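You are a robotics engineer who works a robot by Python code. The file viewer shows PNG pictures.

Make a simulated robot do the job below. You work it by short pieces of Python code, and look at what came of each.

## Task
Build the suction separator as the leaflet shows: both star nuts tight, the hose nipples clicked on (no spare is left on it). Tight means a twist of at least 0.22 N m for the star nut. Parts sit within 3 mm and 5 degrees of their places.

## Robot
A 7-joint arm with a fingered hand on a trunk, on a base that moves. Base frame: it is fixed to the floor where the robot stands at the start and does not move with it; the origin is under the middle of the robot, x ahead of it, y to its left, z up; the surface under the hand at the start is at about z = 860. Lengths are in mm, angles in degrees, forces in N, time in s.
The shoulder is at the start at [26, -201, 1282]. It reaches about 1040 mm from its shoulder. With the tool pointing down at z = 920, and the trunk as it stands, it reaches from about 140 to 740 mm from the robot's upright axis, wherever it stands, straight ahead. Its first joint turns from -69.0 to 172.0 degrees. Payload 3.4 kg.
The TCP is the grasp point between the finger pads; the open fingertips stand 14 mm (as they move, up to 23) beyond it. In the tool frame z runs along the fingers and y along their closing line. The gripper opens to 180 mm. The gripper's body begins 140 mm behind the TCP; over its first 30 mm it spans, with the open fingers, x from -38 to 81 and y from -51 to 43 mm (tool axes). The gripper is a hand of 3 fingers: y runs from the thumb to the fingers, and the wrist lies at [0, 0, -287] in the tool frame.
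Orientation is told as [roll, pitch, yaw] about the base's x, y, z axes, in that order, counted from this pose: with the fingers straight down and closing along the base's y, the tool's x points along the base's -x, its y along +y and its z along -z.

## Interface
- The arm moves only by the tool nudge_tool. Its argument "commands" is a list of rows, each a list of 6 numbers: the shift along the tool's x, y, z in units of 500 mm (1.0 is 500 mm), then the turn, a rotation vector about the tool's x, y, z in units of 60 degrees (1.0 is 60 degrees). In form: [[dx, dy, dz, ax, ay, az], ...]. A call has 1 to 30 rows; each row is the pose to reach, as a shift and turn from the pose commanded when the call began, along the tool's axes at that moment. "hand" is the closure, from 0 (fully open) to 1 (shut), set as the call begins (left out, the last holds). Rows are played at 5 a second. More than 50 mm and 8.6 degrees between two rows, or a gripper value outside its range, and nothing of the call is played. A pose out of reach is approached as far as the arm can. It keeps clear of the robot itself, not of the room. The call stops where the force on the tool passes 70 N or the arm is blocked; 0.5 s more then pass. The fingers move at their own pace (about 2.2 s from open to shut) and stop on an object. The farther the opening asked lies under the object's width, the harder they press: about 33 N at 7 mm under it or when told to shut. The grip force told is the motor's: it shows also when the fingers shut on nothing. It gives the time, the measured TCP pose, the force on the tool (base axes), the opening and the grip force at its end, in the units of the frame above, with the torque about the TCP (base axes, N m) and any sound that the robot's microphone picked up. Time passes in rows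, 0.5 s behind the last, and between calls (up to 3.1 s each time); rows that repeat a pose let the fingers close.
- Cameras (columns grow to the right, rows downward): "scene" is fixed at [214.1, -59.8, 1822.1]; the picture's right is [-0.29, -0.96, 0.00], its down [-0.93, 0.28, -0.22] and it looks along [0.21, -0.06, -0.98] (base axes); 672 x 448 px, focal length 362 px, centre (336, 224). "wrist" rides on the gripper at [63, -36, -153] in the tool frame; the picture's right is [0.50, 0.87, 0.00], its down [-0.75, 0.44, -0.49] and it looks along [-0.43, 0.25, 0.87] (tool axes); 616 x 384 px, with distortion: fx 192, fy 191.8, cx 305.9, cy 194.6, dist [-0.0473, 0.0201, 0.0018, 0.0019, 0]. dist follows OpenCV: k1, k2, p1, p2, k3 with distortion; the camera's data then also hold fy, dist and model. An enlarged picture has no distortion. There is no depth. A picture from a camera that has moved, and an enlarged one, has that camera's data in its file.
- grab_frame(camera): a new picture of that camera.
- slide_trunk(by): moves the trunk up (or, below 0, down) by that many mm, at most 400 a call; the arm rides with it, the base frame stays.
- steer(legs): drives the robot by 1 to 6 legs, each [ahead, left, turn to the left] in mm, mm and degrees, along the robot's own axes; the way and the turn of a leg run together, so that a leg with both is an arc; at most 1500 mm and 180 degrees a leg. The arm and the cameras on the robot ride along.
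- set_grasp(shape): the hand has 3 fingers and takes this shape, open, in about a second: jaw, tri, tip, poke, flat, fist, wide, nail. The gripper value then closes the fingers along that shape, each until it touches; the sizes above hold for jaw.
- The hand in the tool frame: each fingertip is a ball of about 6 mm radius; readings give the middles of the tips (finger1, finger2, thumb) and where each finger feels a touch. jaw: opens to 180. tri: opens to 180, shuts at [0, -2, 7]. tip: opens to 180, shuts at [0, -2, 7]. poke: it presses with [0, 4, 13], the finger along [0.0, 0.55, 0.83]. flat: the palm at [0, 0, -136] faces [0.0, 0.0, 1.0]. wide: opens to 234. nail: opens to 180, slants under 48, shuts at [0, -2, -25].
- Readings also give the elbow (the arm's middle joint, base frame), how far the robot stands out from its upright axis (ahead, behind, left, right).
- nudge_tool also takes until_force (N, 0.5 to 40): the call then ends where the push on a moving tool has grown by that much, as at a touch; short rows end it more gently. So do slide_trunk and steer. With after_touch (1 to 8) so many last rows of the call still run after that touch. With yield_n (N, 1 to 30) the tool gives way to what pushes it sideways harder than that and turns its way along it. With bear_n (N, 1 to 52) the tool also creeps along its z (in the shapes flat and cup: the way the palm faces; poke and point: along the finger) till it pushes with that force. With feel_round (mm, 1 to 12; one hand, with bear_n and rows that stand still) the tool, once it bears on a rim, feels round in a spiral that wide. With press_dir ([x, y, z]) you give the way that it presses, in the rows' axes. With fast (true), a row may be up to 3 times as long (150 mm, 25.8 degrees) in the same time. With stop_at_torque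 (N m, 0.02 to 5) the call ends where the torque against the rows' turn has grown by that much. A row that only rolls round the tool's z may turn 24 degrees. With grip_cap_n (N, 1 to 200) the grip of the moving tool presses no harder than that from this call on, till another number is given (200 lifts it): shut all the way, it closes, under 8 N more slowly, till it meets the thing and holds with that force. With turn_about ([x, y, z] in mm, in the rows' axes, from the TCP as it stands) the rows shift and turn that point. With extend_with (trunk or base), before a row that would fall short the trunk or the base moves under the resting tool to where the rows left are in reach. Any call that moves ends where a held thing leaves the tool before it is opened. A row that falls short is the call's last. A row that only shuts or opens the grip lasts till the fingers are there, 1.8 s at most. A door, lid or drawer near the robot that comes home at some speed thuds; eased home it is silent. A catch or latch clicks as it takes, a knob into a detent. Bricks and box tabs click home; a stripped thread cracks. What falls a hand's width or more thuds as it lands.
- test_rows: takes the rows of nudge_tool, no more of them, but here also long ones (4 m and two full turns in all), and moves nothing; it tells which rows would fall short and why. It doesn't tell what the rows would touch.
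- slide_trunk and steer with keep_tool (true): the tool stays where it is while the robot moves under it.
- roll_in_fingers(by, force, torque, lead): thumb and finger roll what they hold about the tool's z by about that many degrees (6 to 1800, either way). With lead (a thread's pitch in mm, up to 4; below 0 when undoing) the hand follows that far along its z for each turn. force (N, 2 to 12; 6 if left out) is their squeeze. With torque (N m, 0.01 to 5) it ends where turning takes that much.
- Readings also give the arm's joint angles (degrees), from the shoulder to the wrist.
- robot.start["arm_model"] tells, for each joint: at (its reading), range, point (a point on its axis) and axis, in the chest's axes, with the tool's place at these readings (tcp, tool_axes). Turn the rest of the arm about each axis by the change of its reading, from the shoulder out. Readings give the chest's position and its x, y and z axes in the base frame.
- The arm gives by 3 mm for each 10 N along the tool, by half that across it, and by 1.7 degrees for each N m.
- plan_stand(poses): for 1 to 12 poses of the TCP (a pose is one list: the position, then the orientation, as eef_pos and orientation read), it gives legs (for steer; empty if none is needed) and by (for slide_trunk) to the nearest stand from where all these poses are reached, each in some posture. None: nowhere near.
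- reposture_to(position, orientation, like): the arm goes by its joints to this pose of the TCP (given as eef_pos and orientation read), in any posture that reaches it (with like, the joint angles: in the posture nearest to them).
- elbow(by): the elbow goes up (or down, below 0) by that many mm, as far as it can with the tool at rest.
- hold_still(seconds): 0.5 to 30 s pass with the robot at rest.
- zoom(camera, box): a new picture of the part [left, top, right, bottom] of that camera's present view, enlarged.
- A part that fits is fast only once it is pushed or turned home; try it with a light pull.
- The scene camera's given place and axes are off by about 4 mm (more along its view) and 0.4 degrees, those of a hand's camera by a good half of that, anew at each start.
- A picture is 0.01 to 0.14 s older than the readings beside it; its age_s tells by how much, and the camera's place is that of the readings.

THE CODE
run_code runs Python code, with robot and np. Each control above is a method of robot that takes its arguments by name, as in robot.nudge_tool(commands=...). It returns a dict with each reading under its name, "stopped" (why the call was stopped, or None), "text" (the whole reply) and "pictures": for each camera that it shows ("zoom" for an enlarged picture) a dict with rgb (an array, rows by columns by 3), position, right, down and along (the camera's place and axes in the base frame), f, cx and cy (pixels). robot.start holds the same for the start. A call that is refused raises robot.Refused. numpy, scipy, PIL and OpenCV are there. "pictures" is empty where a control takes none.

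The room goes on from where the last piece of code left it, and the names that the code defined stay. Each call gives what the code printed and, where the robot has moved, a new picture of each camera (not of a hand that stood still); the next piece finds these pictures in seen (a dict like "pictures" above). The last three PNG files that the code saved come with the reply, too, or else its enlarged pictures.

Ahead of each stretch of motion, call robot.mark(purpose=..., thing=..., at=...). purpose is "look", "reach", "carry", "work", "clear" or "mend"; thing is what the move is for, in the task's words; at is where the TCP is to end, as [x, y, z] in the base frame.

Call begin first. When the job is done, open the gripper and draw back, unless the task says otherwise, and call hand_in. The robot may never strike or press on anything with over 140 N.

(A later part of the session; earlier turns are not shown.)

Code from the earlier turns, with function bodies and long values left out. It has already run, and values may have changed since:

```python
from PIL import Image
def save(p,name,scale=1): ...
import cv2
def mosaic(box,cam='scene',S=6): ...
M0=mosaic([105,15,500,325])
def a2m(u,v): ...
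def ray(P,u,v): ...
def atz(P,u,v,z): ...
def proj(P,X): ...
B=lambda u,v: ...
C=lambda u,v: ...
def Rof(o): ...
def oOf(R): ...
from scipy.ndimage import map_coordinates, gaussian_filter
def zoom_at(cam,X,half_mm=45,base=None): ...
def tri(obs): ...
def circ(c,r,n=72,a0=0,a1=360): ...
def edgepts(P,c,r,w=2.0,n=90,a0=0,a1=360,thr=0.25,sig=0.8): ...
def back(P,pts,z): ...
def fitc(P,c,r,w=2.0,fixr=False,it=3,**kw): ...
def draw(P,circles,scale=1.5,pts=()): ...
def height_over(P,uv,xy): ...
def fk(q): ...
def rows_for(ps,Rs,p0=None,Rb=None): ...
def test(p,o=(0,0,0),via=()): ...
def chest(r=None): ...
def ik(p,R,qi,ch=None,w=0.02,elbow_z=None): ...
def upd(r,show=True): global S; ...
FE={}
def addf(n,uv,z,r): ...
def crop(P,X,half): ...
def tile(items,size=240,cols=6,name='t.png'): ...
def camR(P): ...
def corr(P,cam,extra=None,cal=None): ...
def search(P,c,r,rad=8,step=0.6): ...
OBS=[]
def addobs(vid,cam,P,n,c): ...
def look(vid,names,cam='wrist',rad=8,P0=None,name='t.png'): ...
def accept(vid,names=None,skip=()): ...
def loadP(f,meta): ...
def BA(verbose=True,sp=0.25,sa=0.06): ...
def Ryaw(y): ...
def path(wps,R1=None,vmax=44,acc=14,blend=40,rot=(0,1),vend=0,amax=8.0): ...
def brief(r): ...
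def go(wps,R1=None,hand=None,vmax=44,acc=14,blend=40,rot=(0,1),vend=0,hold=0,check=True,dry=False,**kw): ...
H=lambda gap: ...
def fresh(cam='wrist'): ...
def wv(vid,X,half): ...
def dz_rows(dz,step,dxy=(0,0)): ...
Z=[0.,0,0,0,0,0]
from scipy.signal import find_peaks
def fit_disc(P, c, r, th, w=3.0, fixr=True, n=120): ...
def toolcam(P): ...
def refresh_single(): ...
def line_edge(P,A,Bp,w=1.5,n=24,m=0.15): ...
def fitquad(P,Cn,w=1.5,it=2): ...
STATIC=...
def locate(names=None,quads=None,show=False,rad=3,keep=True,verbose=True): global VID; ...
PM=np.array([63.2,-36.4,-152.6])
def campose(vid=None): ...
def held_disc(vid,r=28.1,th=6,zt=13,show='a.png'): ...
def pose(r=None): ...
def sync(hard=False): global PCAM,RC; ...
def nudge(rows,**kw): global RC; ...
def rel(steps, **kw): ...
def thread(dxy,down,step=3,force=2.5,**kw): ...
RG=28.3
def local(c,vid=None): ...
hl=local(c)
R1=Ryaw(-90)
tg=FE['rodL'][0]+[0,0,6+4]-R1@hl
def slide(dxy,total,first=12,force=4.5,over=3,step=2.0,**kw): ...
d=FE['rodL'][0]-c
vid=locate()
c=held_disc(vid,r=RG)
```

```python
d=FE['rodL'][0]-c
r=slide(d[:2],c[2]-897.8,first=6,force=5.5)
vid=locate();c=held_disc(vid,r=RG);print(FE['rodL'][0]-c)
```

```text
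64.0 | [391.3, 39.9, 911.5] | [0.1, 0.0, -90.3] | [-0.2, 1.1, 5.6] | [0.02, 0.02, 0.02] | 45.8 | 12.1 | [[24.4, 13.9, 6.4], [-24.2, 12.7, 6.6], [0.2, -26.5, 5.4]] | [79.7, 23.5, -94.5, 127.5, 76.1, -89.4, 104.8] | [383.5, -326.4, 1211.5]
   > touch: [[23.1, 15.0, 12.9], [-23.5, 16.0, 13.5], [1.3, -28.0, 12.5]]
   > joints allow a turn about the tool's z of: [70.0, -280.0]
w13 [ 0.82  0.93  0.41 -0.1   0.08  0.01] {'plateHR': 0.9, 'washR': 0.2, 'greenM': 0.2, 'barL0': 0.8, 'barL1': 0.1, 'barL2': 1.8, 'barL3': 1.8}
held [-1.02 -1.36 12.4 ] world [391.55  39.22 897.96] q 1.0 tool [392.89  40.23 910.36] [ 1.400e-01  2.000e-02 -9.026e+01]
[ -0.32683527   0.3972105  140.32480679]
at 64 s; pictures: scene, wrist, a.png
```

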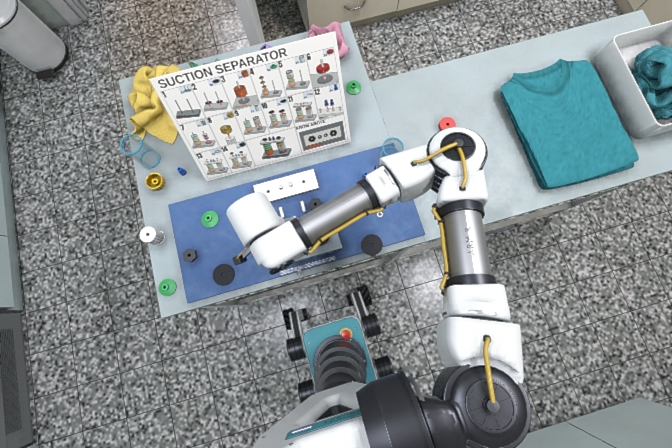

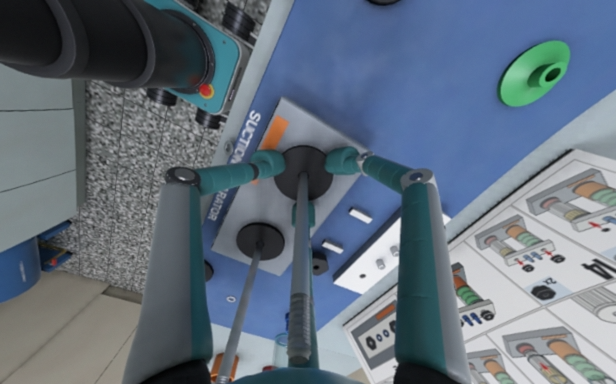

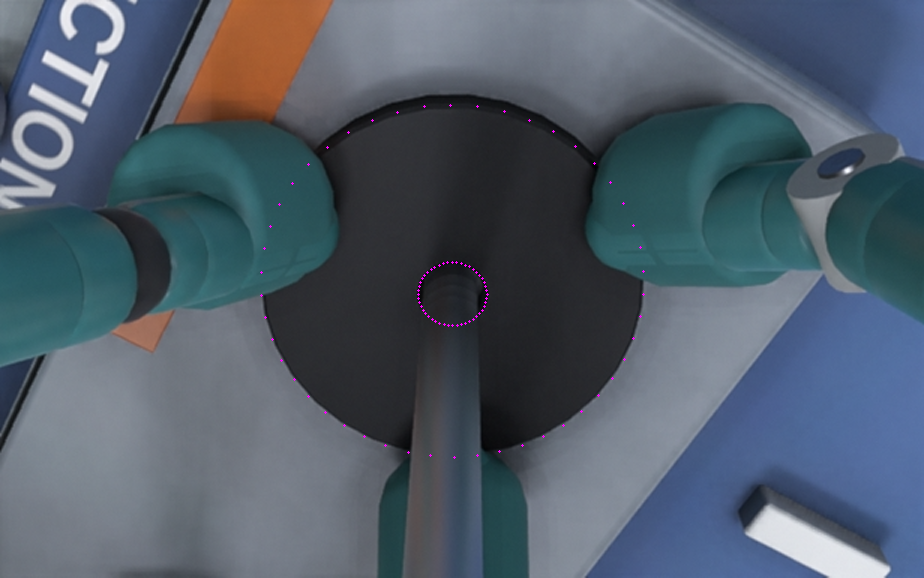

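```python
robot.mark(purpose='clear',thing='second black gasket disc',at=[392,40,1065])
r=nudge([Z],hand=H(66))
g=FE['orange'][0];p0,_=pose()
robot.mark(purpose='reach',thing='orange cup',at=[float(g[0]),float(g[1]),892])
r=go([[p0[0],p0[1],1105],[440,-300,1090],[g[0],g[1],1000],[g[0],g[1],928]],Ryaw(-60),hand=H(76),vmax=45,acc=12,blend=[45,120,50],rot=(0.3,0.9))
vid=locate()
def held_ring(vid,r,zt,ri=None,show='a.png',rad=5,extra=(),w=1.2,a0=None):
    pt,Rt=campose(vid);c=pt+Rt@[0,0,zt]
    P=wv(vid,c,max(r+12,22));c=search(P,c,r,rad=rad)
    for i in range(3):
        c,rr,q=fitc(P,c,r,w=w);o=P['position'];c=o+(c-o)*r/rr
    print('ring',(Rt.T@(c-pt)).round(2),'world',c.round(2),'q',round(q,2),'tool',pt.round(2),oOf(Rt).round(2))
    if show:Image.fromarray(draw(P,[(c,r)]+[(c,e) for e in extra],1.5,pts=[FE['rodL'][0],FE['rodR'][0]])).save(show)
    return c
P=wv(vid,g,45);save(P,'a.png',1.5)
for r0 in (4.5,8,24,28):
    print(r0,fitc(P,g,r0,w=1.5))
```

```text
65.3 | [391.5, 40.2, 911.6] | [0.0, -0.1, -90.3] | [-0.7, -0.9, -0.5] | [-0.04, -0.03, -0.02] | 66.4 | 0.1 | [[34.2, 20.5, 6.3], [-33.9, 20.5, 6.4], [0.6, -40.3, 7.0]] | [79.7, 23.4, -94.4, 127.4, 76.3, -89.5, 104.8] | [384.8, -324.0, 1213.6]
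   > mean force: [0.12, -0.01, -0.02]
   > joints allow a turn about the tool's z of: [70.0, -280.0]
70.3 | [475.3, -491.7, 926.7] | [-0.1, -0.1, -60.0] | [1.0, -0.7, 0.0] | [0.01, 0.0, 0.02] | 75.2 | 0.1 | [[38.0, 21.4, 7.5], [-37.8, 21.1, 7.6], [0.8, -43.7, 7.0]] | [72.8, 80.1, -80.4, 109.9, 83.8, -83.4, -0.1] | [119.1, -573.6, 1264.9]
   > joints allow a turn about the tool's z of: [170.0, -170.0]
w14 [ 0.5  -0.06  0.15  0.03  0.03 -0.04] {'greenR': 0.1, 'orange': 0.2}
4.5 (array([ 475.13245708, -489.68005784,  900.64235974]), np.float64(4.555644449936985), 1.0)
8 (array([ 475.12899069, -489.70158234,  900.64235974]), np.float64(7.983881307902714), 1.0)
24 (array([ 475.10601159, -489.6557509 ,  900.64235974]), np.float64(24.166765835687293), 1.0)
28 (array([ 475.11978607, -489.67922176,  900.64235974]), np.float64(28.206736708510306), 0.9888888888888889)
at 70 s; pictures: scene, wrist, a.png
```

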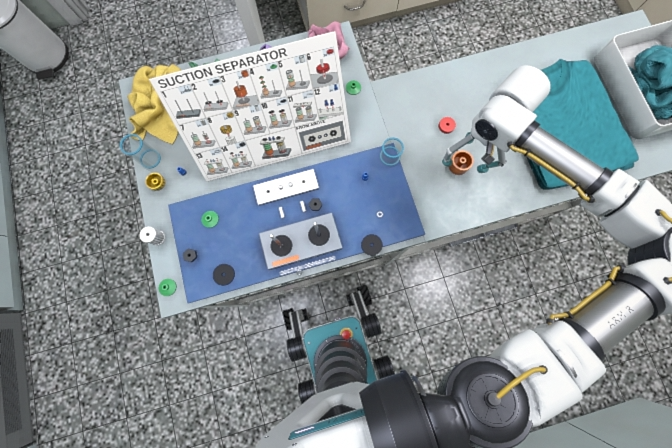

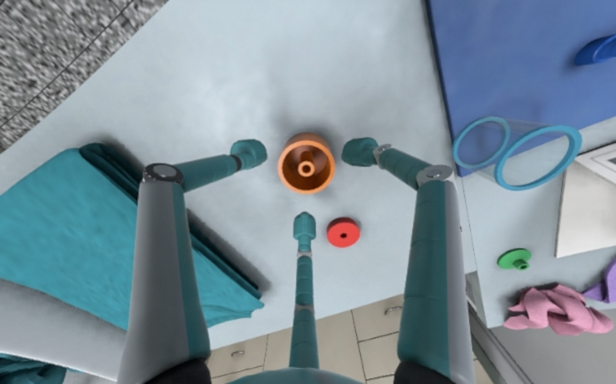

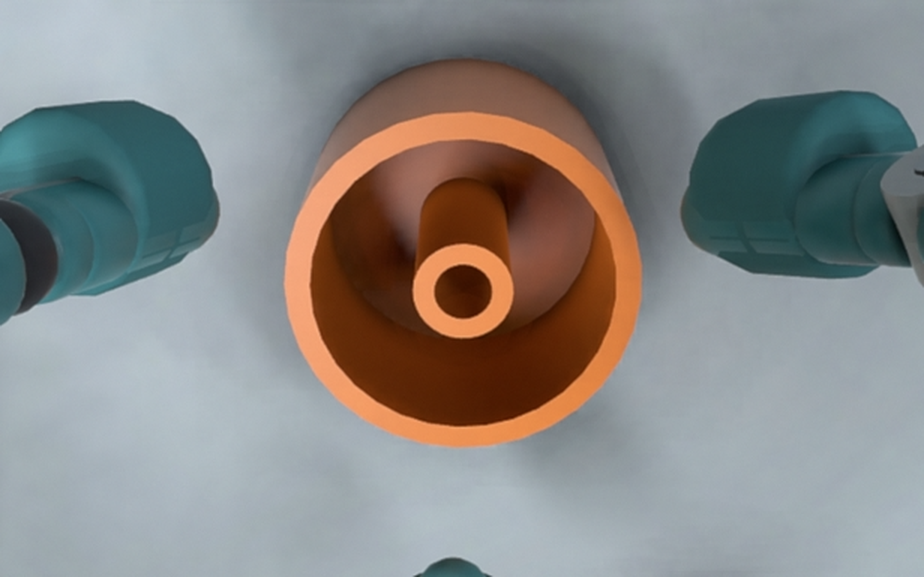

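```python
co=fitc(P,g,28.2,w=1.5)[0];pt,Rt=campose(vid)
az=np.degrees(np.arctan2(P['position'][1]-co[1],P['position'][0]-co[0]))
for zb in (859,860.5,862):print(zb,fitc(P,[co[0],co[1],zb],28.2,w=2,fixr=True,a0=az-55,a1=az+55))
d=np.array([co[0],co[1],887])-pt;p0,_=pose()
r=go([p0+[d[0],d[1],-12],p0+d],None,vmax=14,acc=6,blend=5)
r=nudge([Z],hand=H(40),grip_cap_n=12)
robot.mark(purpose='carry',thing='orange cup',at=[391,40,925])
r=rel([[0,0,z] for z in (4,12,22)])
def held_cyl(vid,r,h,zt,show='a.png',extra=(),span=55,rb=None):
    pt,Rt=campose(vid);c=pt+Rt@[0,0,zt]
    P=wv(vid,c-[0,0,h/3],max(r+14+h*0.15,22));c=search(P,c,r,rad=5)
    for i in range(3):
        c,rr,q=fitc(P,c,r,w=1.2);o=P['position'];c=o+(c-o)*r/rr
    az=np.degrees(np.arctan2(P['position'][1]-c[1],P['position'][0]-c[0]))
    cb,_,qb=fitc(P,c-[0,0,h],rb or r,w=2,fixr=True,a0=az-span,a1=az+span)
    print('top',(Rt.T@(c-pt)).round(2),c.round(2),round(q,2),'bot',(Rt.T@(cb-pt)).round(2),cb.round(2),round(qb,2),'tool',pt.round(2),oOf(Rt).round(2))
    if show:Image.fromarray(draw(P,[(c,r),(cb,rb or r)]+[(c,e) for e in extra],1.5,pts=[FE['rodL'][0],FE['rodR'][0]])).save(show)
    return c,cb
STATIC.remove('orange')
c,cb=held_cyl(None,28.2,40,-13,extra=[4.55,8])
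```

```text
859 (array([ 475.55036506, -490.09608515,  859.        ]), 28.2, 0.9555555555555556)
860.5 (array([ 475.30833158, -489.97394904,  860.5       ]), 28.2, 0.9555555555555556)
862 (array([ 475.07363554, -489.82543895,  862.        ]), 28.2, 0.9666666666666667)
71.8 | [474.5, -487.4, 887.6] | [0.0, -0.1, -60.0] | [0.2, 1.1, 0.1] | [-0.01, -0.02, -0.01] | 75.2 | 0.0 | [[38.0, 21.4, 7.5], [-37.8, 21.1, 7.6], [0.8, -43.7, 7.0]] | [69.2, 79.0, -82.0, 109.2, 81.2, -78.9, 0.7] | [125.2, -573.5, 1253.4]
   > joints allow a turn about the tool's z of: [170.0, -170.0]
73.0 | [474.7, -487.7, 887.1] | [0.0, -0.1, -60.0] | [-0.1, -0.1, 0.3] | [0.02, 0.01, -0.02] | 53.7 | 11.9 | [[27.2, 16.6, 7.5], [-28.3, 16.8, 7.4], [0.0, -32.1, 6.6]] | [69.2, 79.0, -82.0, 109.1, 81.2, -78.8, 0.7] | [125.2, -573.5, 1253.4]
   > mean force: [0.03, -0.09, 0.13]
   > touch: [[22.4, 14.2, 6.4], [-24.9, 14.2, 6.9], [0.7, -27.9, 6.0]]
   > joints allow a turn about the tool's z of: [170.0, -170.0]
74.2 | [475.3, -488.1, 908.8] | [0.0, -0.1, -60.0] | [-0.4, 1.1, 0.0] | [0.0, -0.01, 0.0] | 53.7 | 11.9 | [[27.2, 16.6, 7.5], [-28.3, 16.8, 7.4], [0.0, -32.1, 6.6]] | [70.6, 79.7, -80.4, 110.0, 82.5, -81.5, 0.6] | [122.8, -571.4, 1259.0]
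   > touch: [[23.2, 13.8, 7.2], [-25.2, 13.4, 7.1], [0.2, -27.9, 6.3]]
   > joints allow a turn about the tool's z of: [170.0, -170.0]
top [ -1.32  -0.53 -14.3 ] [ 475.92 -488.7   923.1 ] 0.99 bot [-1.39 -0.42 25.7 ] [ 476.02 -488.76  883.1 ] 1.0 tool [ 475.7  -487.31  908.79] [-8.000e-02 -4.000e-02 -5.997e+01]
at 74 s; pictures: scene, wrist, a.png
```

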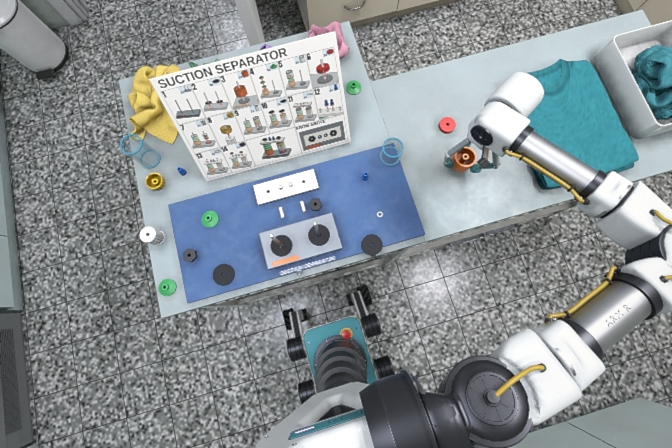

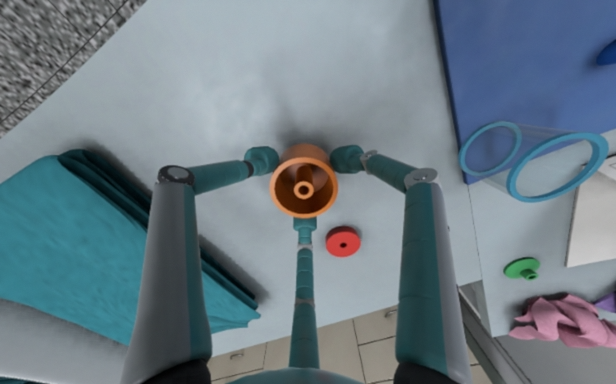

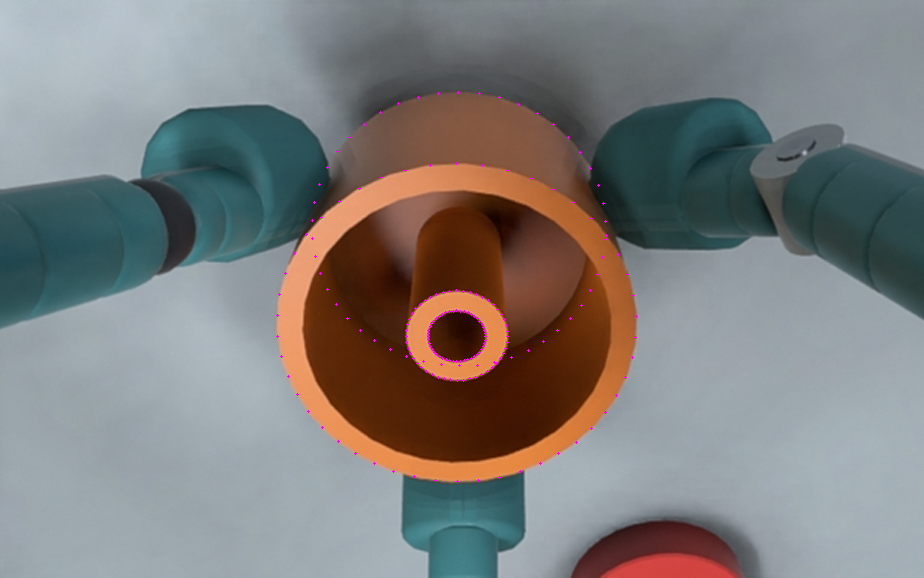

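```python
hb=local(cb);R1=Ryaw(-60);tg=FE['rodL'][0]+[0,0,4]-R1@hb
r=go([[470,-450,1040],[410,-120,1112],tg+[0,0,36],tg],R1,vmax=42,acc=10,blend=[90,80,24])
vid=locate();c,cb=held_cyl(vid,28.2,40,-14,extra=[4.55,8]);print(FE['rodL'][0]-cb,FE['rodL'][0]-c)
```

```text
78.7 | [390.6, 40.1, 1069.0] | [-0.1, -0.1, -60.0] | [-0.4, 0.1, -0.4] | [0.02, 0.01, 0.02] | 53.3 | 11.8 | [[26.1, 16.2, 7.3], [-27.3, 15.9, 6.9], [0.0, -32.1, 6.6]] | [94.8, 23.1, -81.3, 128.5, 99.1, -96.1, 76.1] | [390.3, -324.5, 1316.4]
   > touch: [[23.4, 13.8, 7.2], [-25.8, 13.6, 6.9], [0.1, -27.7, 5.8]]
   > joints allow a turn about the tool's z of: [100.0, -250.0]
w15 [ 0.9  -0.15  0.58 -0.06 -0.01 -0.08] {'rodR': 0.8, 'plateHL': 0.4, 'washR': 0.3, 'nipR': 0.3, 'nipL': 0.4, 'greenM': 0.2, 'yellow': 0.9, 'filter': 16.6, 'lab0': 0.5, 'lab1': 0.3, 'lab2': 0.3, 'lab3': 0.8}
top [ -1.45  -0.62 -14.42] [ 390.81   38.84 1082.9 ] 0.97 bot [-1.53 -0.48 25.58] [ 390.94   38.74 1042.9 ] 1.0 tool [ 390.61   40.37 1068.47] [ -0.1   -0.1  -60.03]
[ 0.28734614  0.87713699 -4.6095446 ] [  0.41923338   0.78208984 -44.6095446 ]
at 79 s; pictures: scene, wrist, a.png
```

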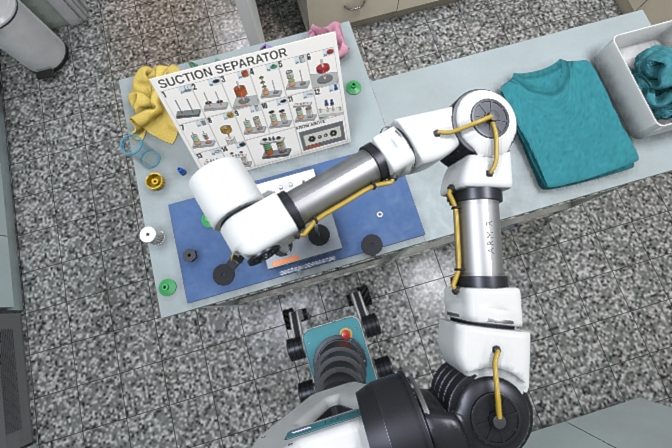

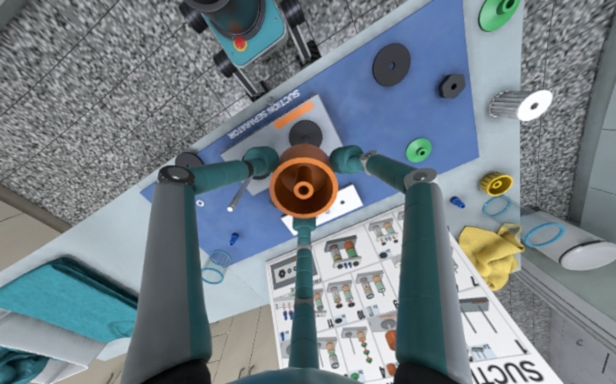

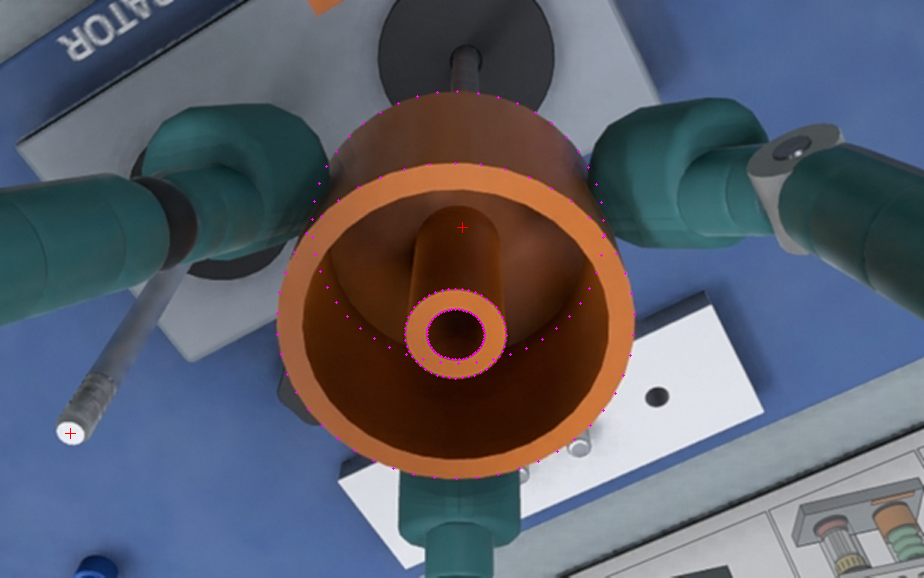

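```python
it=look('w15',['filter','greenL','nutL'],rad=14,name='u.png');
d=FE['rodL'][0]-cb
r=slide(d[:2],cb[2]-897.9,first=30,step=2.5,force=5.5)
vid=locate();c,cb=held_cyl(vid,28.2,40,-14,extra=[4.55,8]);print(FE['rodL'][0]-cb,FE['rodL'][0]-c)
```

```text
w15 filter [1.51 2.44 0.  ] 4.69 1.0
w15 greenL [-0.19 -0.39  0.  ] 4.61 1.0
w15 nutL [-0.32 -0.18  0.  ] 4.25 0.67
87.2 | [391.4, 41.9, 924.9] | [0.0, -0.1, -60.0] | [-1.2, -1.1, 1.1] | [0.04, 0.0, -0.04] | 51.6 | 11.9 | [[26.1, 14.6, 7.1], [-26.8, 15.0, 6.0], [0.0, -30.7, 5.8]] | [82.8, 23.1, -95.0, 128.0, 78.9, -88.5, 75.4] | [389.0, -324.9, 1229.7]
   > touch: [[23.9, 13.9, 7.3], [-25.4, 14.3, 5.7], [-0.6, -28.6, 6.9]]
   > joints allow a turn about the tool's z of: [100.0, -250.0]
   > stopped in row 27: the force on the tool changed by as much as was asked; the commanded pose now lies on the row's line, as far along as the tool got
w16 [ 0.35  0.5  -0.61 -0.02 -0.02 -0.06] {'plateHL': 1.1, 'nipL': 0.7, 'greenM': 0.6, 'yellow': 0.2, 'barL0': 0.6, 'barL1': 0.2, 'barL2': 1.9, 'barL3': 2.0}
top [ -0.8   -0.82 -15.12] [390.64  40.66 938.87] 0.93 bot [-0.59 -1.26 24.88] [390.17  40.56 898.87] 0.77 tool [390.95  41.74 923.75] [-2.000e-02 -9.000e-02 -6.003e+01]
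[  1.0621581   -0.94430719 139.41556418] [ 0.59038344 -1.04662711 99.41556418]
at 87 s; pictures: scene, wrist, u.png, a.png
```

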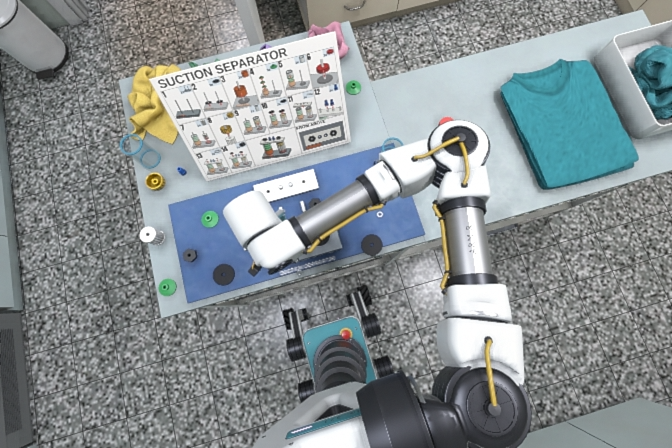

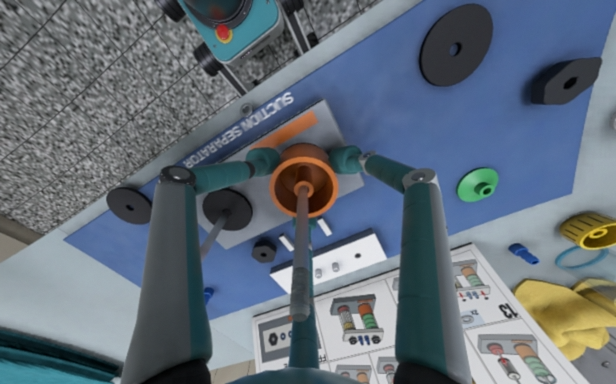

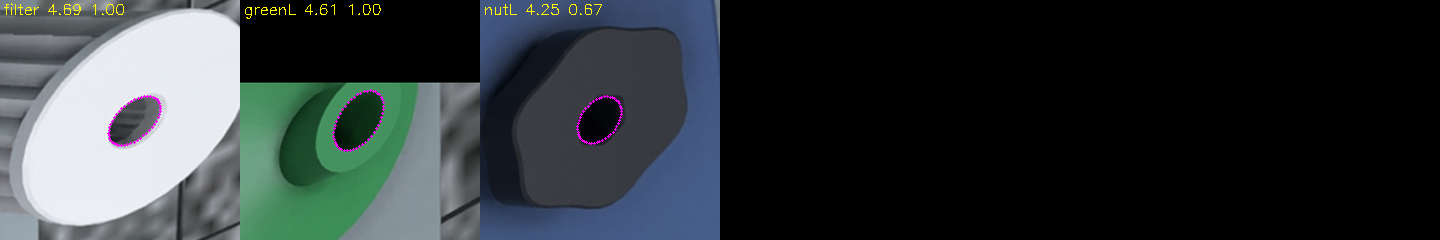

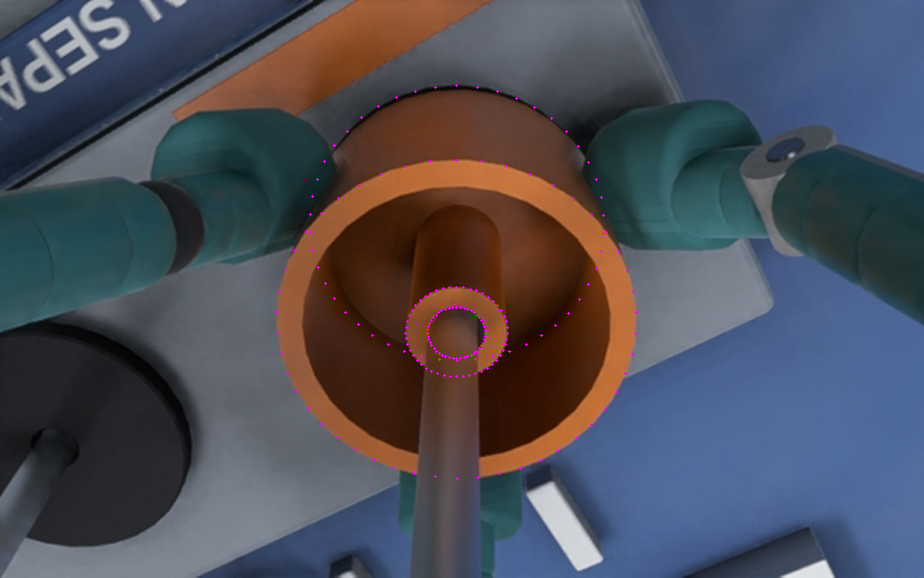

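```python
accept('w15',['filter','greenL'])
OBS[:]=[o for o in OBS if not(o[1].startswith('barL') and o[0] in('w13','w16'))]
QUADS=['lab']
BA(sp=0.6,sa=0.1,verbose=['rodL','rodR','filter','greenR','greenM','greenL','red','yellow'])
def hand_overlay(name='a.png',half=190):
    pt,Rt=campose();base=corr(fresh('scene'),'scene')
    P=corr(zoom_at('scene',pt+Rt@[0,0,-170],half,base=base),'scene')
    im=cv2.resize(P['rgb'],None,fx=2,fy=2,interpolation=cv2.INTER_CUBIC)
    for z,col in[(-140,(255,0,0)),(-190,(0,255,0)),(-240,(0,0,255)),(-287,(255,0,255))]:
        for u,v in proj(P,pt+circ([0,0,z],50,36)@Rt.T):cv2.circle(im,(int(2*u),int(2*v)),2,col,-1)
    u,v=proj(P,pt+Rt@PM);cv2.circle(im,(int(2*u),int(2*v)),5,(255,255,0),2)
    Image.fromarray(im).save(name)
hand_overlay()
M0c=corr(M0,'scene')
for nm,uv,y in [('TR',a2m(830,44),-222.7-1.4),('TL',a2m(97,233),198.1-1.4)]:
    o,d=ray(M0c,*uv);print(nm,o+d*(y-o[1])/d[1])
```

```text
cost 24.3 nobs 135
scene [ 4.16  2.    1.53 -0.34 -0.61 -0.28] [1.01 1.24 2.46 0.07 0.06 0.06]
wrist [ 0.46 -0.34 -0.91  0.02  0.16 -0.2 ] [0.49 1.26 2.14 0.05 0.05 0.07]
w11 [ 0.22  0.16  0.45  0.03 -0.06  0.05]
w12 [-0.03 -0.17 -0.72 -0.03  0.05 -0.03]
w13 [ 0.57  0.55  0.33 -0.07  0.03  0.01]
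w14 [ 0.33 -0.1   0.02  0.02  0.03 -0.02]
w15 [ 0.44 -0.13  0.45  0.02  0.02 -0.06]
w16 [ 0.15  0.04 -0.46  0.02  0.01 -0.03]
filter [513.98 359.68 913.05] [0.76 0.81 2.61] [0.01 0.  ]
greenL [375.98 358.69 877.65] [0.71 0.83 2.61] [0.05 0.16 0.03]
greenM [521.05 209.84 885.24] [0.59 0.51 2.49] [0.01 0.12 0.03 0.01 0.04 0.05 0.03 0.02 0.08 0.05]
greenR [ 792.67 -279.86  877.74] [0.46 0.4  2.5 ] [0.07 0.43 0.03 0.01 0.04 0.02 0.01]
red [ 597.07 -499.03  873.66] [0.54 0.49 2.51] [0.05 0.12 0.05 0.01 0.   0.02]
rodL [ 390.88   39.76 1038.06] [0.46 0.48 2.44] [0.06 0.02 0.03 0.05 0.01 0.01]
rodR [ 390.16  -60.23 1038.07] [0.44 0.48 2.44] [0.04 0.05 0.07 0.04 0.02 0.03]
yellow [666.1  329.87 879.26] [0.7  0.59 2.53] [0.09 0.08 0.02 0.04 0.02 0.05 0.03 0.05 0.02]
TR [ 784.7017237  -224.1        1117.39336872]
TL [ 783.03199867  196.7        1122.4411624 ]
at 87 s; pictures: a.png
```

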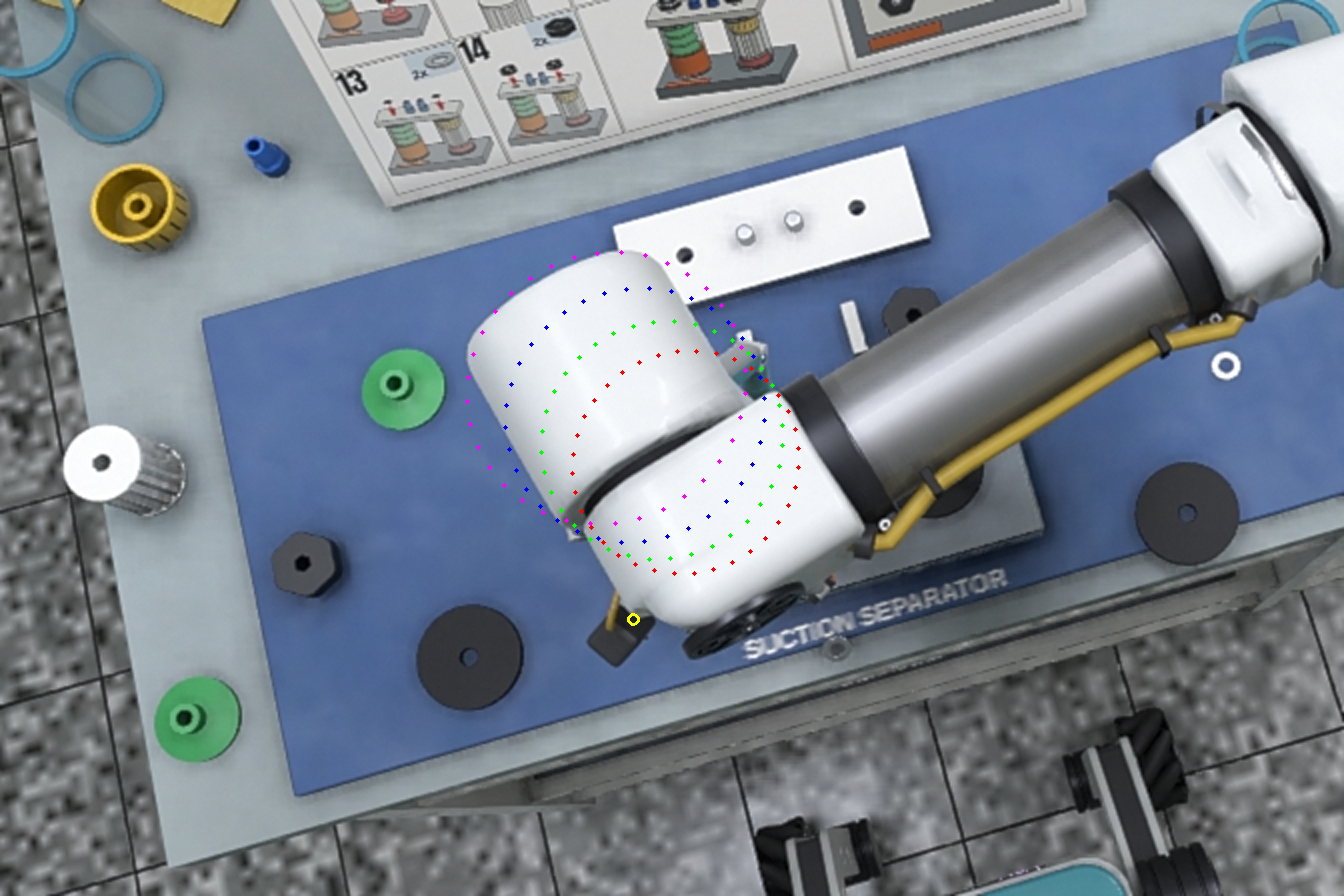

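```python
def go(wps,R1=None,hand=None,vmax=44,acc=14,blend=40,rot=(0,1),vend=0,hold=0,pre=0,check=True,dry=False,**kw):
    ps,Rs=path(wps,R1,vmax,acc,blend,rot,vend)
    rows=rows_for(ps,Rs);rows=[Z]*pre+rows+[rows[-1]]*hold
    if check or dry:
        t=robot.test_rows(commands=rows)['text']
        if dry: print(len(rows),t);return ps
        if not t.startswith('every row'): raise RuntimeError(t)
    if hand is not None:kw['hand']=float(hand)
    return nudge(rows,**kw)
def other(r):
    upd(r,False);brief(r);print('   base',r['robot x, y, heading'],'chest',r['chest position'],r['trunk travel left (down, up)']);sync();return r
p0,_=pose();g=FE['greenR'][0]
robot.mark(purpose='clear',thing='orange cup',at=[391,40,1070])
RL=Rof([8,0,0])
print((RL@[0,0,-287]).round(0))
r=go([[p0[0],p0[1],1115],[705,-335,1105]],RL,hand=H(70),vmax=45,acc=12,blend=[55],rot=(0.3,1),pre=1)
robot.mark(purpose='reach',thing='green cone',at=[float(g[0]),float(g[1]),882])
r=other(robot.slide_trunk(by=-130))
go([[g[0]-15,g[1]-12,935],[g[0],g[1]-2,905]],RL,dry=True)
go([[g[0]-15,g[1]-12,935],[g[0],g[1],880]],RL,dry=True);
```

```text
[  0. -40. 284.]
92.6 | [704.3, -335.0, 1104.0] | [8.3, -0.2, 0.0] | [-0.7, 0.2, 0.1] | [-0.01, -0.03, 0.0] | 69.8 | 0.0 | [[35.3, 20.7, 7.0], [-36.2, 20.8, 8.4], [0.0, -42.3, 6.5]] | [93.1, 38.8, -73.8, 63.0, 90.7, -102.6, -64.7] | [341.9, -419.2, 1304.6]
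   > joints allow a turn about the tool's z of: [230.0, -100.0]
95.1 | [704.4, -335.3, 978.2] | [7.8, -0.1, 0.0] | [0.5, -0.1, 0.1] | [0.01, 0.01, -0.02] | 69.8 | 0.0 | [[35.3, 20.7, 7.0], [-36.2, 20.8, 8.4], [0.0, -42.3, 6.5]] | [84.8, 38.0, -47.8, 72.4, 75.7, -115.7, -61.2] | [368.1, -417.4, 1109.4]
   base [-0.8, -0.9, 0.0] chest [39.0, -6.0, 1154.1] [-261.0, 281.0]
7 every row is in reach
fingertips at the last pose, as now bent (base frame): [[757.0, -261.0, 900.0], [828.0, -260.0, 899.0], [792.0, -322.0, 891.0]]
7 every row is in reach
fingertips at the last pose, as now bent (base frame): [[757.0, -259.0, 874.0], [828.0, -258.0, 874.0], [792.0, -320.0, 866.0]]
at 95 s; pictures: scene, wrist
```

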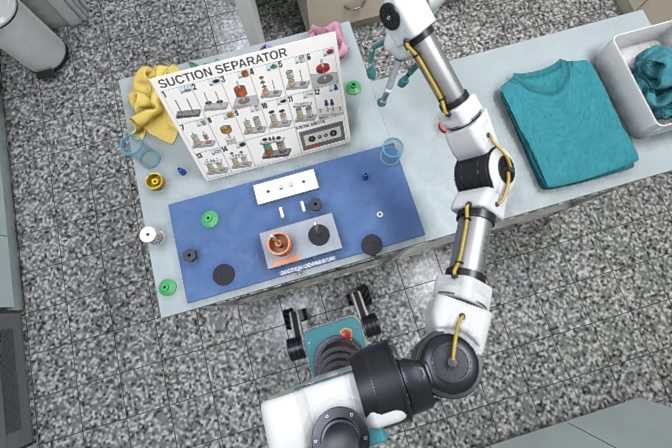

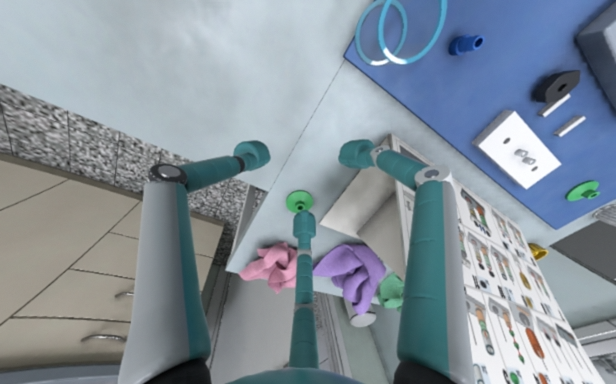

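```python
def scene_check(names):
    base=corr(fresh('scene'),'scene');out={}
    for n in names:
        c,r=FE[n];P=corr(zoom_at('scene',c,20,base=base),'scene');Q=crop(P,c,r+14)
        c1=search(Q,c,r,rad=6);c2,r2,q=fitc(Q,c1,r,w=1.0);print('scene',n,(c2-c).round(2),round(r2,2),round(q,2));out[n]=c2
    return out
scene_check(['rodL','rodR','greenR'])
vid=locate()
Pw=corr(fresh(),'wrist');print('side wall foot',atz(Pw,320,224,861),atz(Pw,390,134,861))
r=go([[g[0]-8,g[1]-10,940],[g[0],g[1]-1,903]],RL,hand=H(34),vmax=25,acc=9,blend=25)
vid=locate()
P=wv(vid,g,32);save(P,'a.png',1.5)
for r0,z in ((4.5,g[2]),(8,g[2]),(22,863.5)):
    print(r0,fitc(P,[g[0],g[1],z],r0,w=1.5))
p=robot.zoom(camera='scene',box=[310,0,460,100])['pictures']['zoom'];save(p,'b.png',1.5)
```

```text
scene rodL [-0.04 -0.01  0.  ] 3.06 1.0
scene rodR [-0.03 -0.05  0.  ] 2.98 1.0
scene greenR [0.03 0.04 0.  ] 4.49 1.0
w17 [ 0.11 -0.47 -1.11  0.09  0.14  0.02] {'plateHR': 0.4, 'plateHL': 0.5, 'nipR': 0.7, 'greenR': 0.3}
side wall foot [ 821.56112842 -220.5731852   861.        ] [ 631.40011725 -220.05299785  861.        ]
98.1 | [790.0, -281.8, 902.4] | [7.9, -0.1, 0.1] | [-1.2, -0.4, -0.5] | [0.03, 0.02, 0.0] | 33.8 | 0.1 | [[19.7, 12.0, 7.1], [-20.1, 11.7, 6.8], [-0.5, -22.4, 7.2]] | [90.9, 22.0, -61.6, 41.7, 73.9, -100.6, -72.8] | [420.4, -320.6, 1131.8]
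   > joints allow a turn about the tool's z of: [250.0, -90.0]
w18 [ 0.19 -0.25 -0.03  0.03  0.03  0.  ] {'greenR': 0.1}
4.5 (array([ 792.75238097, -279.84004041,  877.73945623]), np.float64(4.613874960164096), 1.0)
8 (array([ 792.73214673, -279.86378422,  877.73945623]), np.float64(7.947915810751767), 1.0)
22 (array([ 792.8229114 , -279.80203155,  863.5       ]), np.float64(22.873477319690437), 0.7111111111111111)
at 98 s; pictures: scene, wrist, a.png, b.png
```

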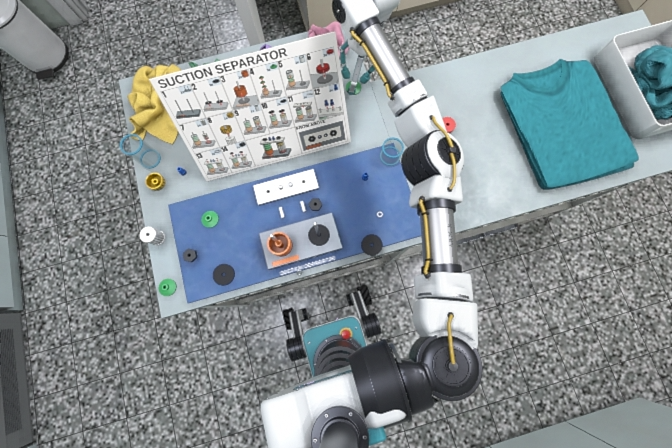

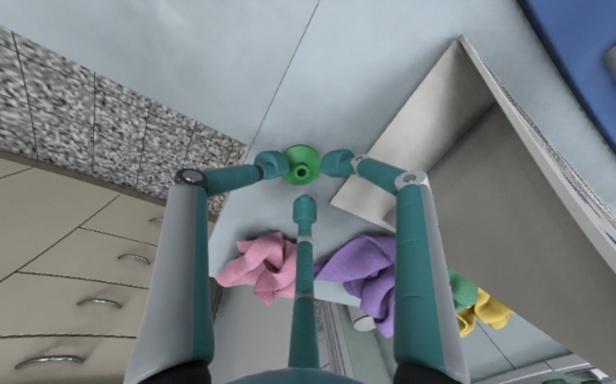

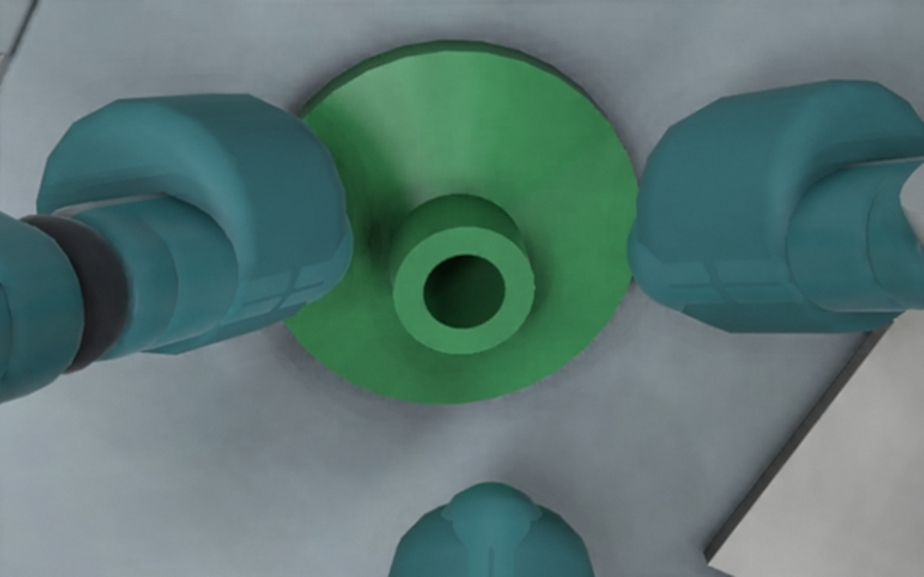

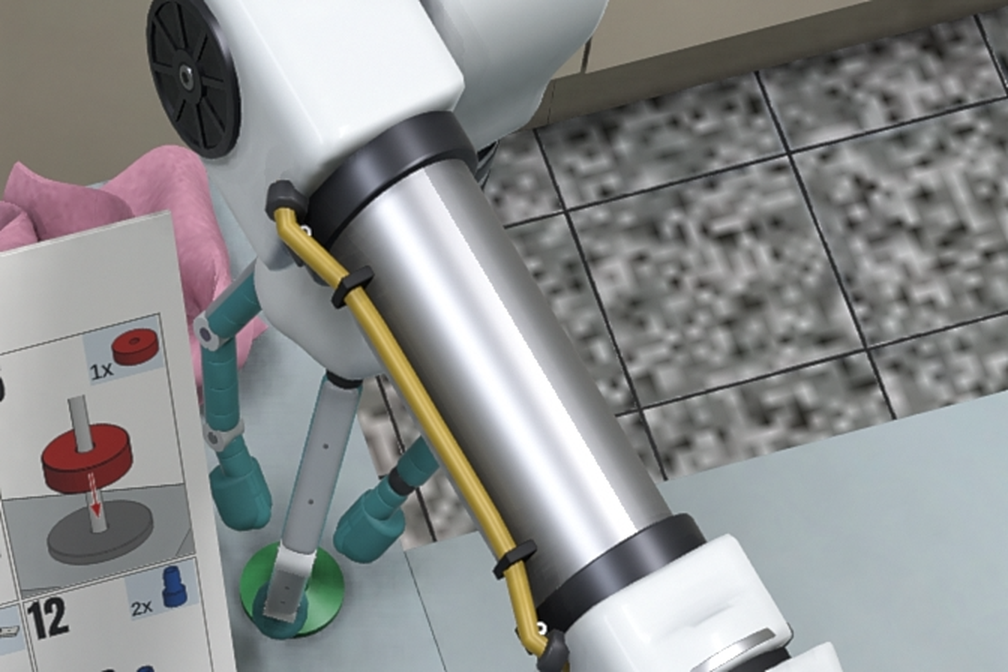

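```python
cg=fitc(P,g,4.6,w=1.0)[0]
az=np.degrees(np.arctan2(P['position'][1]-cg[1],P['position'][0]-cg[0]))
e=np.array([np.cos(np.radians(az)),np.sin(np.radians(az)),0])
def vprofile(P,X0,z0,z1):
    s=np.arange(z0,z1,0.1);uv=proj(P,np.array([[X0[0],X0[1],z] for z in s]))
    pr=np.stack([map_coordinates(P['rgb'][...,k].astype(float),[uv[:,1],uv[:,0]],order=1) for k in range(3)],1)
    d=np.linalg.norm(np.gradient(gaussian_filter(pr,(1.5,0)),axis=0),axis=1)
    return [(round(s[i],1),round(d[i],1)) for i in find_peaks(d,height=0.5)[0]]
print('hub',vprofile(P,cg+8*e,862,882))
cr,rr,q=fitc(P,[cg[0],cg[1],862.7],22.7,w=1,a0=az+120,a1=az+240);print(cr,rr,q)
for R_ in (22.5,23):print('rim',R_,vprofile(P,cg+R_*e,855,868),vprofile(P,cg-R_*e,858,868))
```

```text
hub [(np.float64(862.6), np.float64(0.8)), (np.float64(863.7), np.float64(0.7)), (np.float64(864.4), np.float64(0.8)), (np.float64(867.3), np.float64(0.6)), (np.float64(869.0), np.float64(9.3)), (np.float64(870.0), np.float64(0.7)), (np.float64(870.7), np.float64(0.9)), (np.float64(871.6), np.float64(0.9)), (np.float64(873.6), np.float64(1.1)), (np.float64(875.6), np.float64(0.7)), (np.float64(877.8), np.float64(8.2))]
[ 793.13999934 -279.49671279  862.7       ] 22.93557913882288 1.0
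rim 22.5 [(np.float64(855.8), np.float64(1.6)), (np.float64(856.7), np.float64(1.6)), (np.float64(858.8), np.float64(8.9)), (np.float64(860.1), np.float64(1.4)), (np.float64(860.8), np.float64(1.3)), (np.float64(862.8), np.float64(9.7)), (np.float64(864.2), np.float64(0.9)), (np.float64(866.3), np.float64(0.5))] [(np.float64(859.2), np.float64(0.9)), (np.float64(862.3), np.float64(0.5)), (np.float64(864.4), np.float64(6.6)), (np.float64(865.4), np.float64(1.6)), (np.float64(867.5), np.float64(0.9))]
rim 23 [(np.float64(857.2), np.float64(1.6)), (np.float64(858.2), np.float64(1.6)), (np.float64(860.3), np.float64(9.0)), (np.float64(861.5), np.float64(1.5)), (np.float64(862.2), np.float64(1.3)), (np.float64(864.2), np.float64(9.8)), (np.float64(865.5), np.float64(0.9)), (np.float64(867.6), np.float64(0.5))] [(np.float64(858.4), np.float64(0.9)), (np.float64(861.4), np.float64(0.5)), (np.float64(863.5), np.float64(6.6)), (np.float64(864.6), np.float64(1.5)), (np.float64(866.7), np.float64(0.9))]
at 98 s; pictures: none, as the robot has not moved
```

```python
RL=Rof([5,0,0]);pt,Rt=campose(vid);p0,_=pose()
d=np.array([cg[0],cg[1],874.9])-RL@[0,0,7]-pt
r=go([p0+[d[0],d[1],-8],p0+d],RL,vmax=7,acc=4,blend=3,rot=(0,0.7))
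print(campose()[0])
r=nudge([Z],hand=H(4),grip_cap_n=8)
robot.mark(purpose='carry',thing='green cone',at=[391,40,960])
STATIC.remove('greenR')
r=rel([[0,-z*0.15,z] for z in (4,12,22)])
def held_cone(vid,show='a.png',zt=4):
    pt,Rt=campose(vid);c=pt+Rt@[0,0,zt]
    P=wv(vid,c-[0,0,6],30);c=search(P,c,4.6,rad=5)
    c,rr,q=fitc(P,c,4.6,w=1.0)
    # depth from the rim's size
    o=P['position']
    for i in range(4):
        cr,r2,q2=fit_disc(P,c-[0,0,14]if i==0 else cr,22.9,4.5,fixr=False,w=2.5 if i==0 else 1.2)
        k=22.9/r2;cr=o+(cr-o)*k
    c=atz(P,*proj(P,c),cr[2]+13.6)
    print('hub top',(Rt.T@(c-pt)).round(2),c.round(2),round(q,2),round(rr,2),'rim',(Rt.T@(cr-pt)).round(2),cr.round(2),round(q2,2),'axis off',(c-cr)[:2].round(2),'tool',pt.round(2),oOf(Rt).round(2))
    if show:Image.fromarray(draw(P,[(c,4.6),(c,8),(cr-[0,0,.5],22.9)],1.5,pts=[FE['rodL'][0],FE['rodR'][0]])).save(show)
    return c,cr
c,cr=held_cone(None)
```

```text
99.5 | [792.9, -279.7, 883.3] | [5.3, 0.1, 0.0] | [0.4, -0.4, 0.0] | [0.01, 0.0, -0.02] | 33.8 | 0.1 | [[19.7, 12.0, 7.1], [-20.1, 11.7, 6.8], [-0.5, -22.4, 7.2]] | [90.2, 20.2, -63.2, 39.7, 71.8, -99.2, -73.2] | [423.1, -305.9, 1125.6]
   > joints allow a turn about the tool's z of: [250.0, -100.0]
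[ 794.03660769 -279.81573401  882.61441059]
101.0 | [792.9, -279.3, 882.9] | [5.3, 0.1, 0.0] | [0.9, -0.2, -0.6] | [0.0, 0.01, 0.05] | 11.9 | 8.0 | [[10.9, 7.1, 7.2], [-9.8, 6.0, 6.5], [0.5, -11.2, 6.7]] | [90.1, 20.2, -63.2, 39.8, 71.8, -99.1, -73.2] | [423.1, -305.9, 1125.6]
   > mean force: [0.08, -0.24, 0.12]
   > touch: [[7.3, 6.0, 7.4], [-6.2, 4.2, 7.1], [-0.2, -6.9, 6.7]]
   > joints allow a turn about the tool's z of: [250.0, -100.0]
102.2 | [794.7, -283.2, 904.4] | [5.3, 0.1, 0.0] | [0.6, -0.1, -0.2] | [-0.01, -0.01, -0.01] | 11.8 | 8.4 | [[10.9, 7.1, 7.2], [-10.4, 4.8, 7.3], [0.5, -11.2, 6.7]] | [92.1, 19.7, -62.9, 38.2, 71.8, -100.7, -74.0] | [423.3, -304.7, 1137.1]
   > touch: [[6.8, 5.9, 6.6], [-5.9, 4.1, 7.2], [0.5, -7.2, 7.1]]
   > joints allow a turn about the tool's z of: [250.0, -90.0]
hub top [-1.05  2.43  7.18] [ 794.45 -280.41  896.4 ] 1.0 4.64 rim [-1.47  1.81 20.77] [ 794.82 -279.82  882.8 ] 0.83 axis off [-0.37 -0.59] tool [ 793.43 -283.47  903.33] [5.13 0.21 0.03]
at 102 s; pictures: scene, wrist, a.png
```

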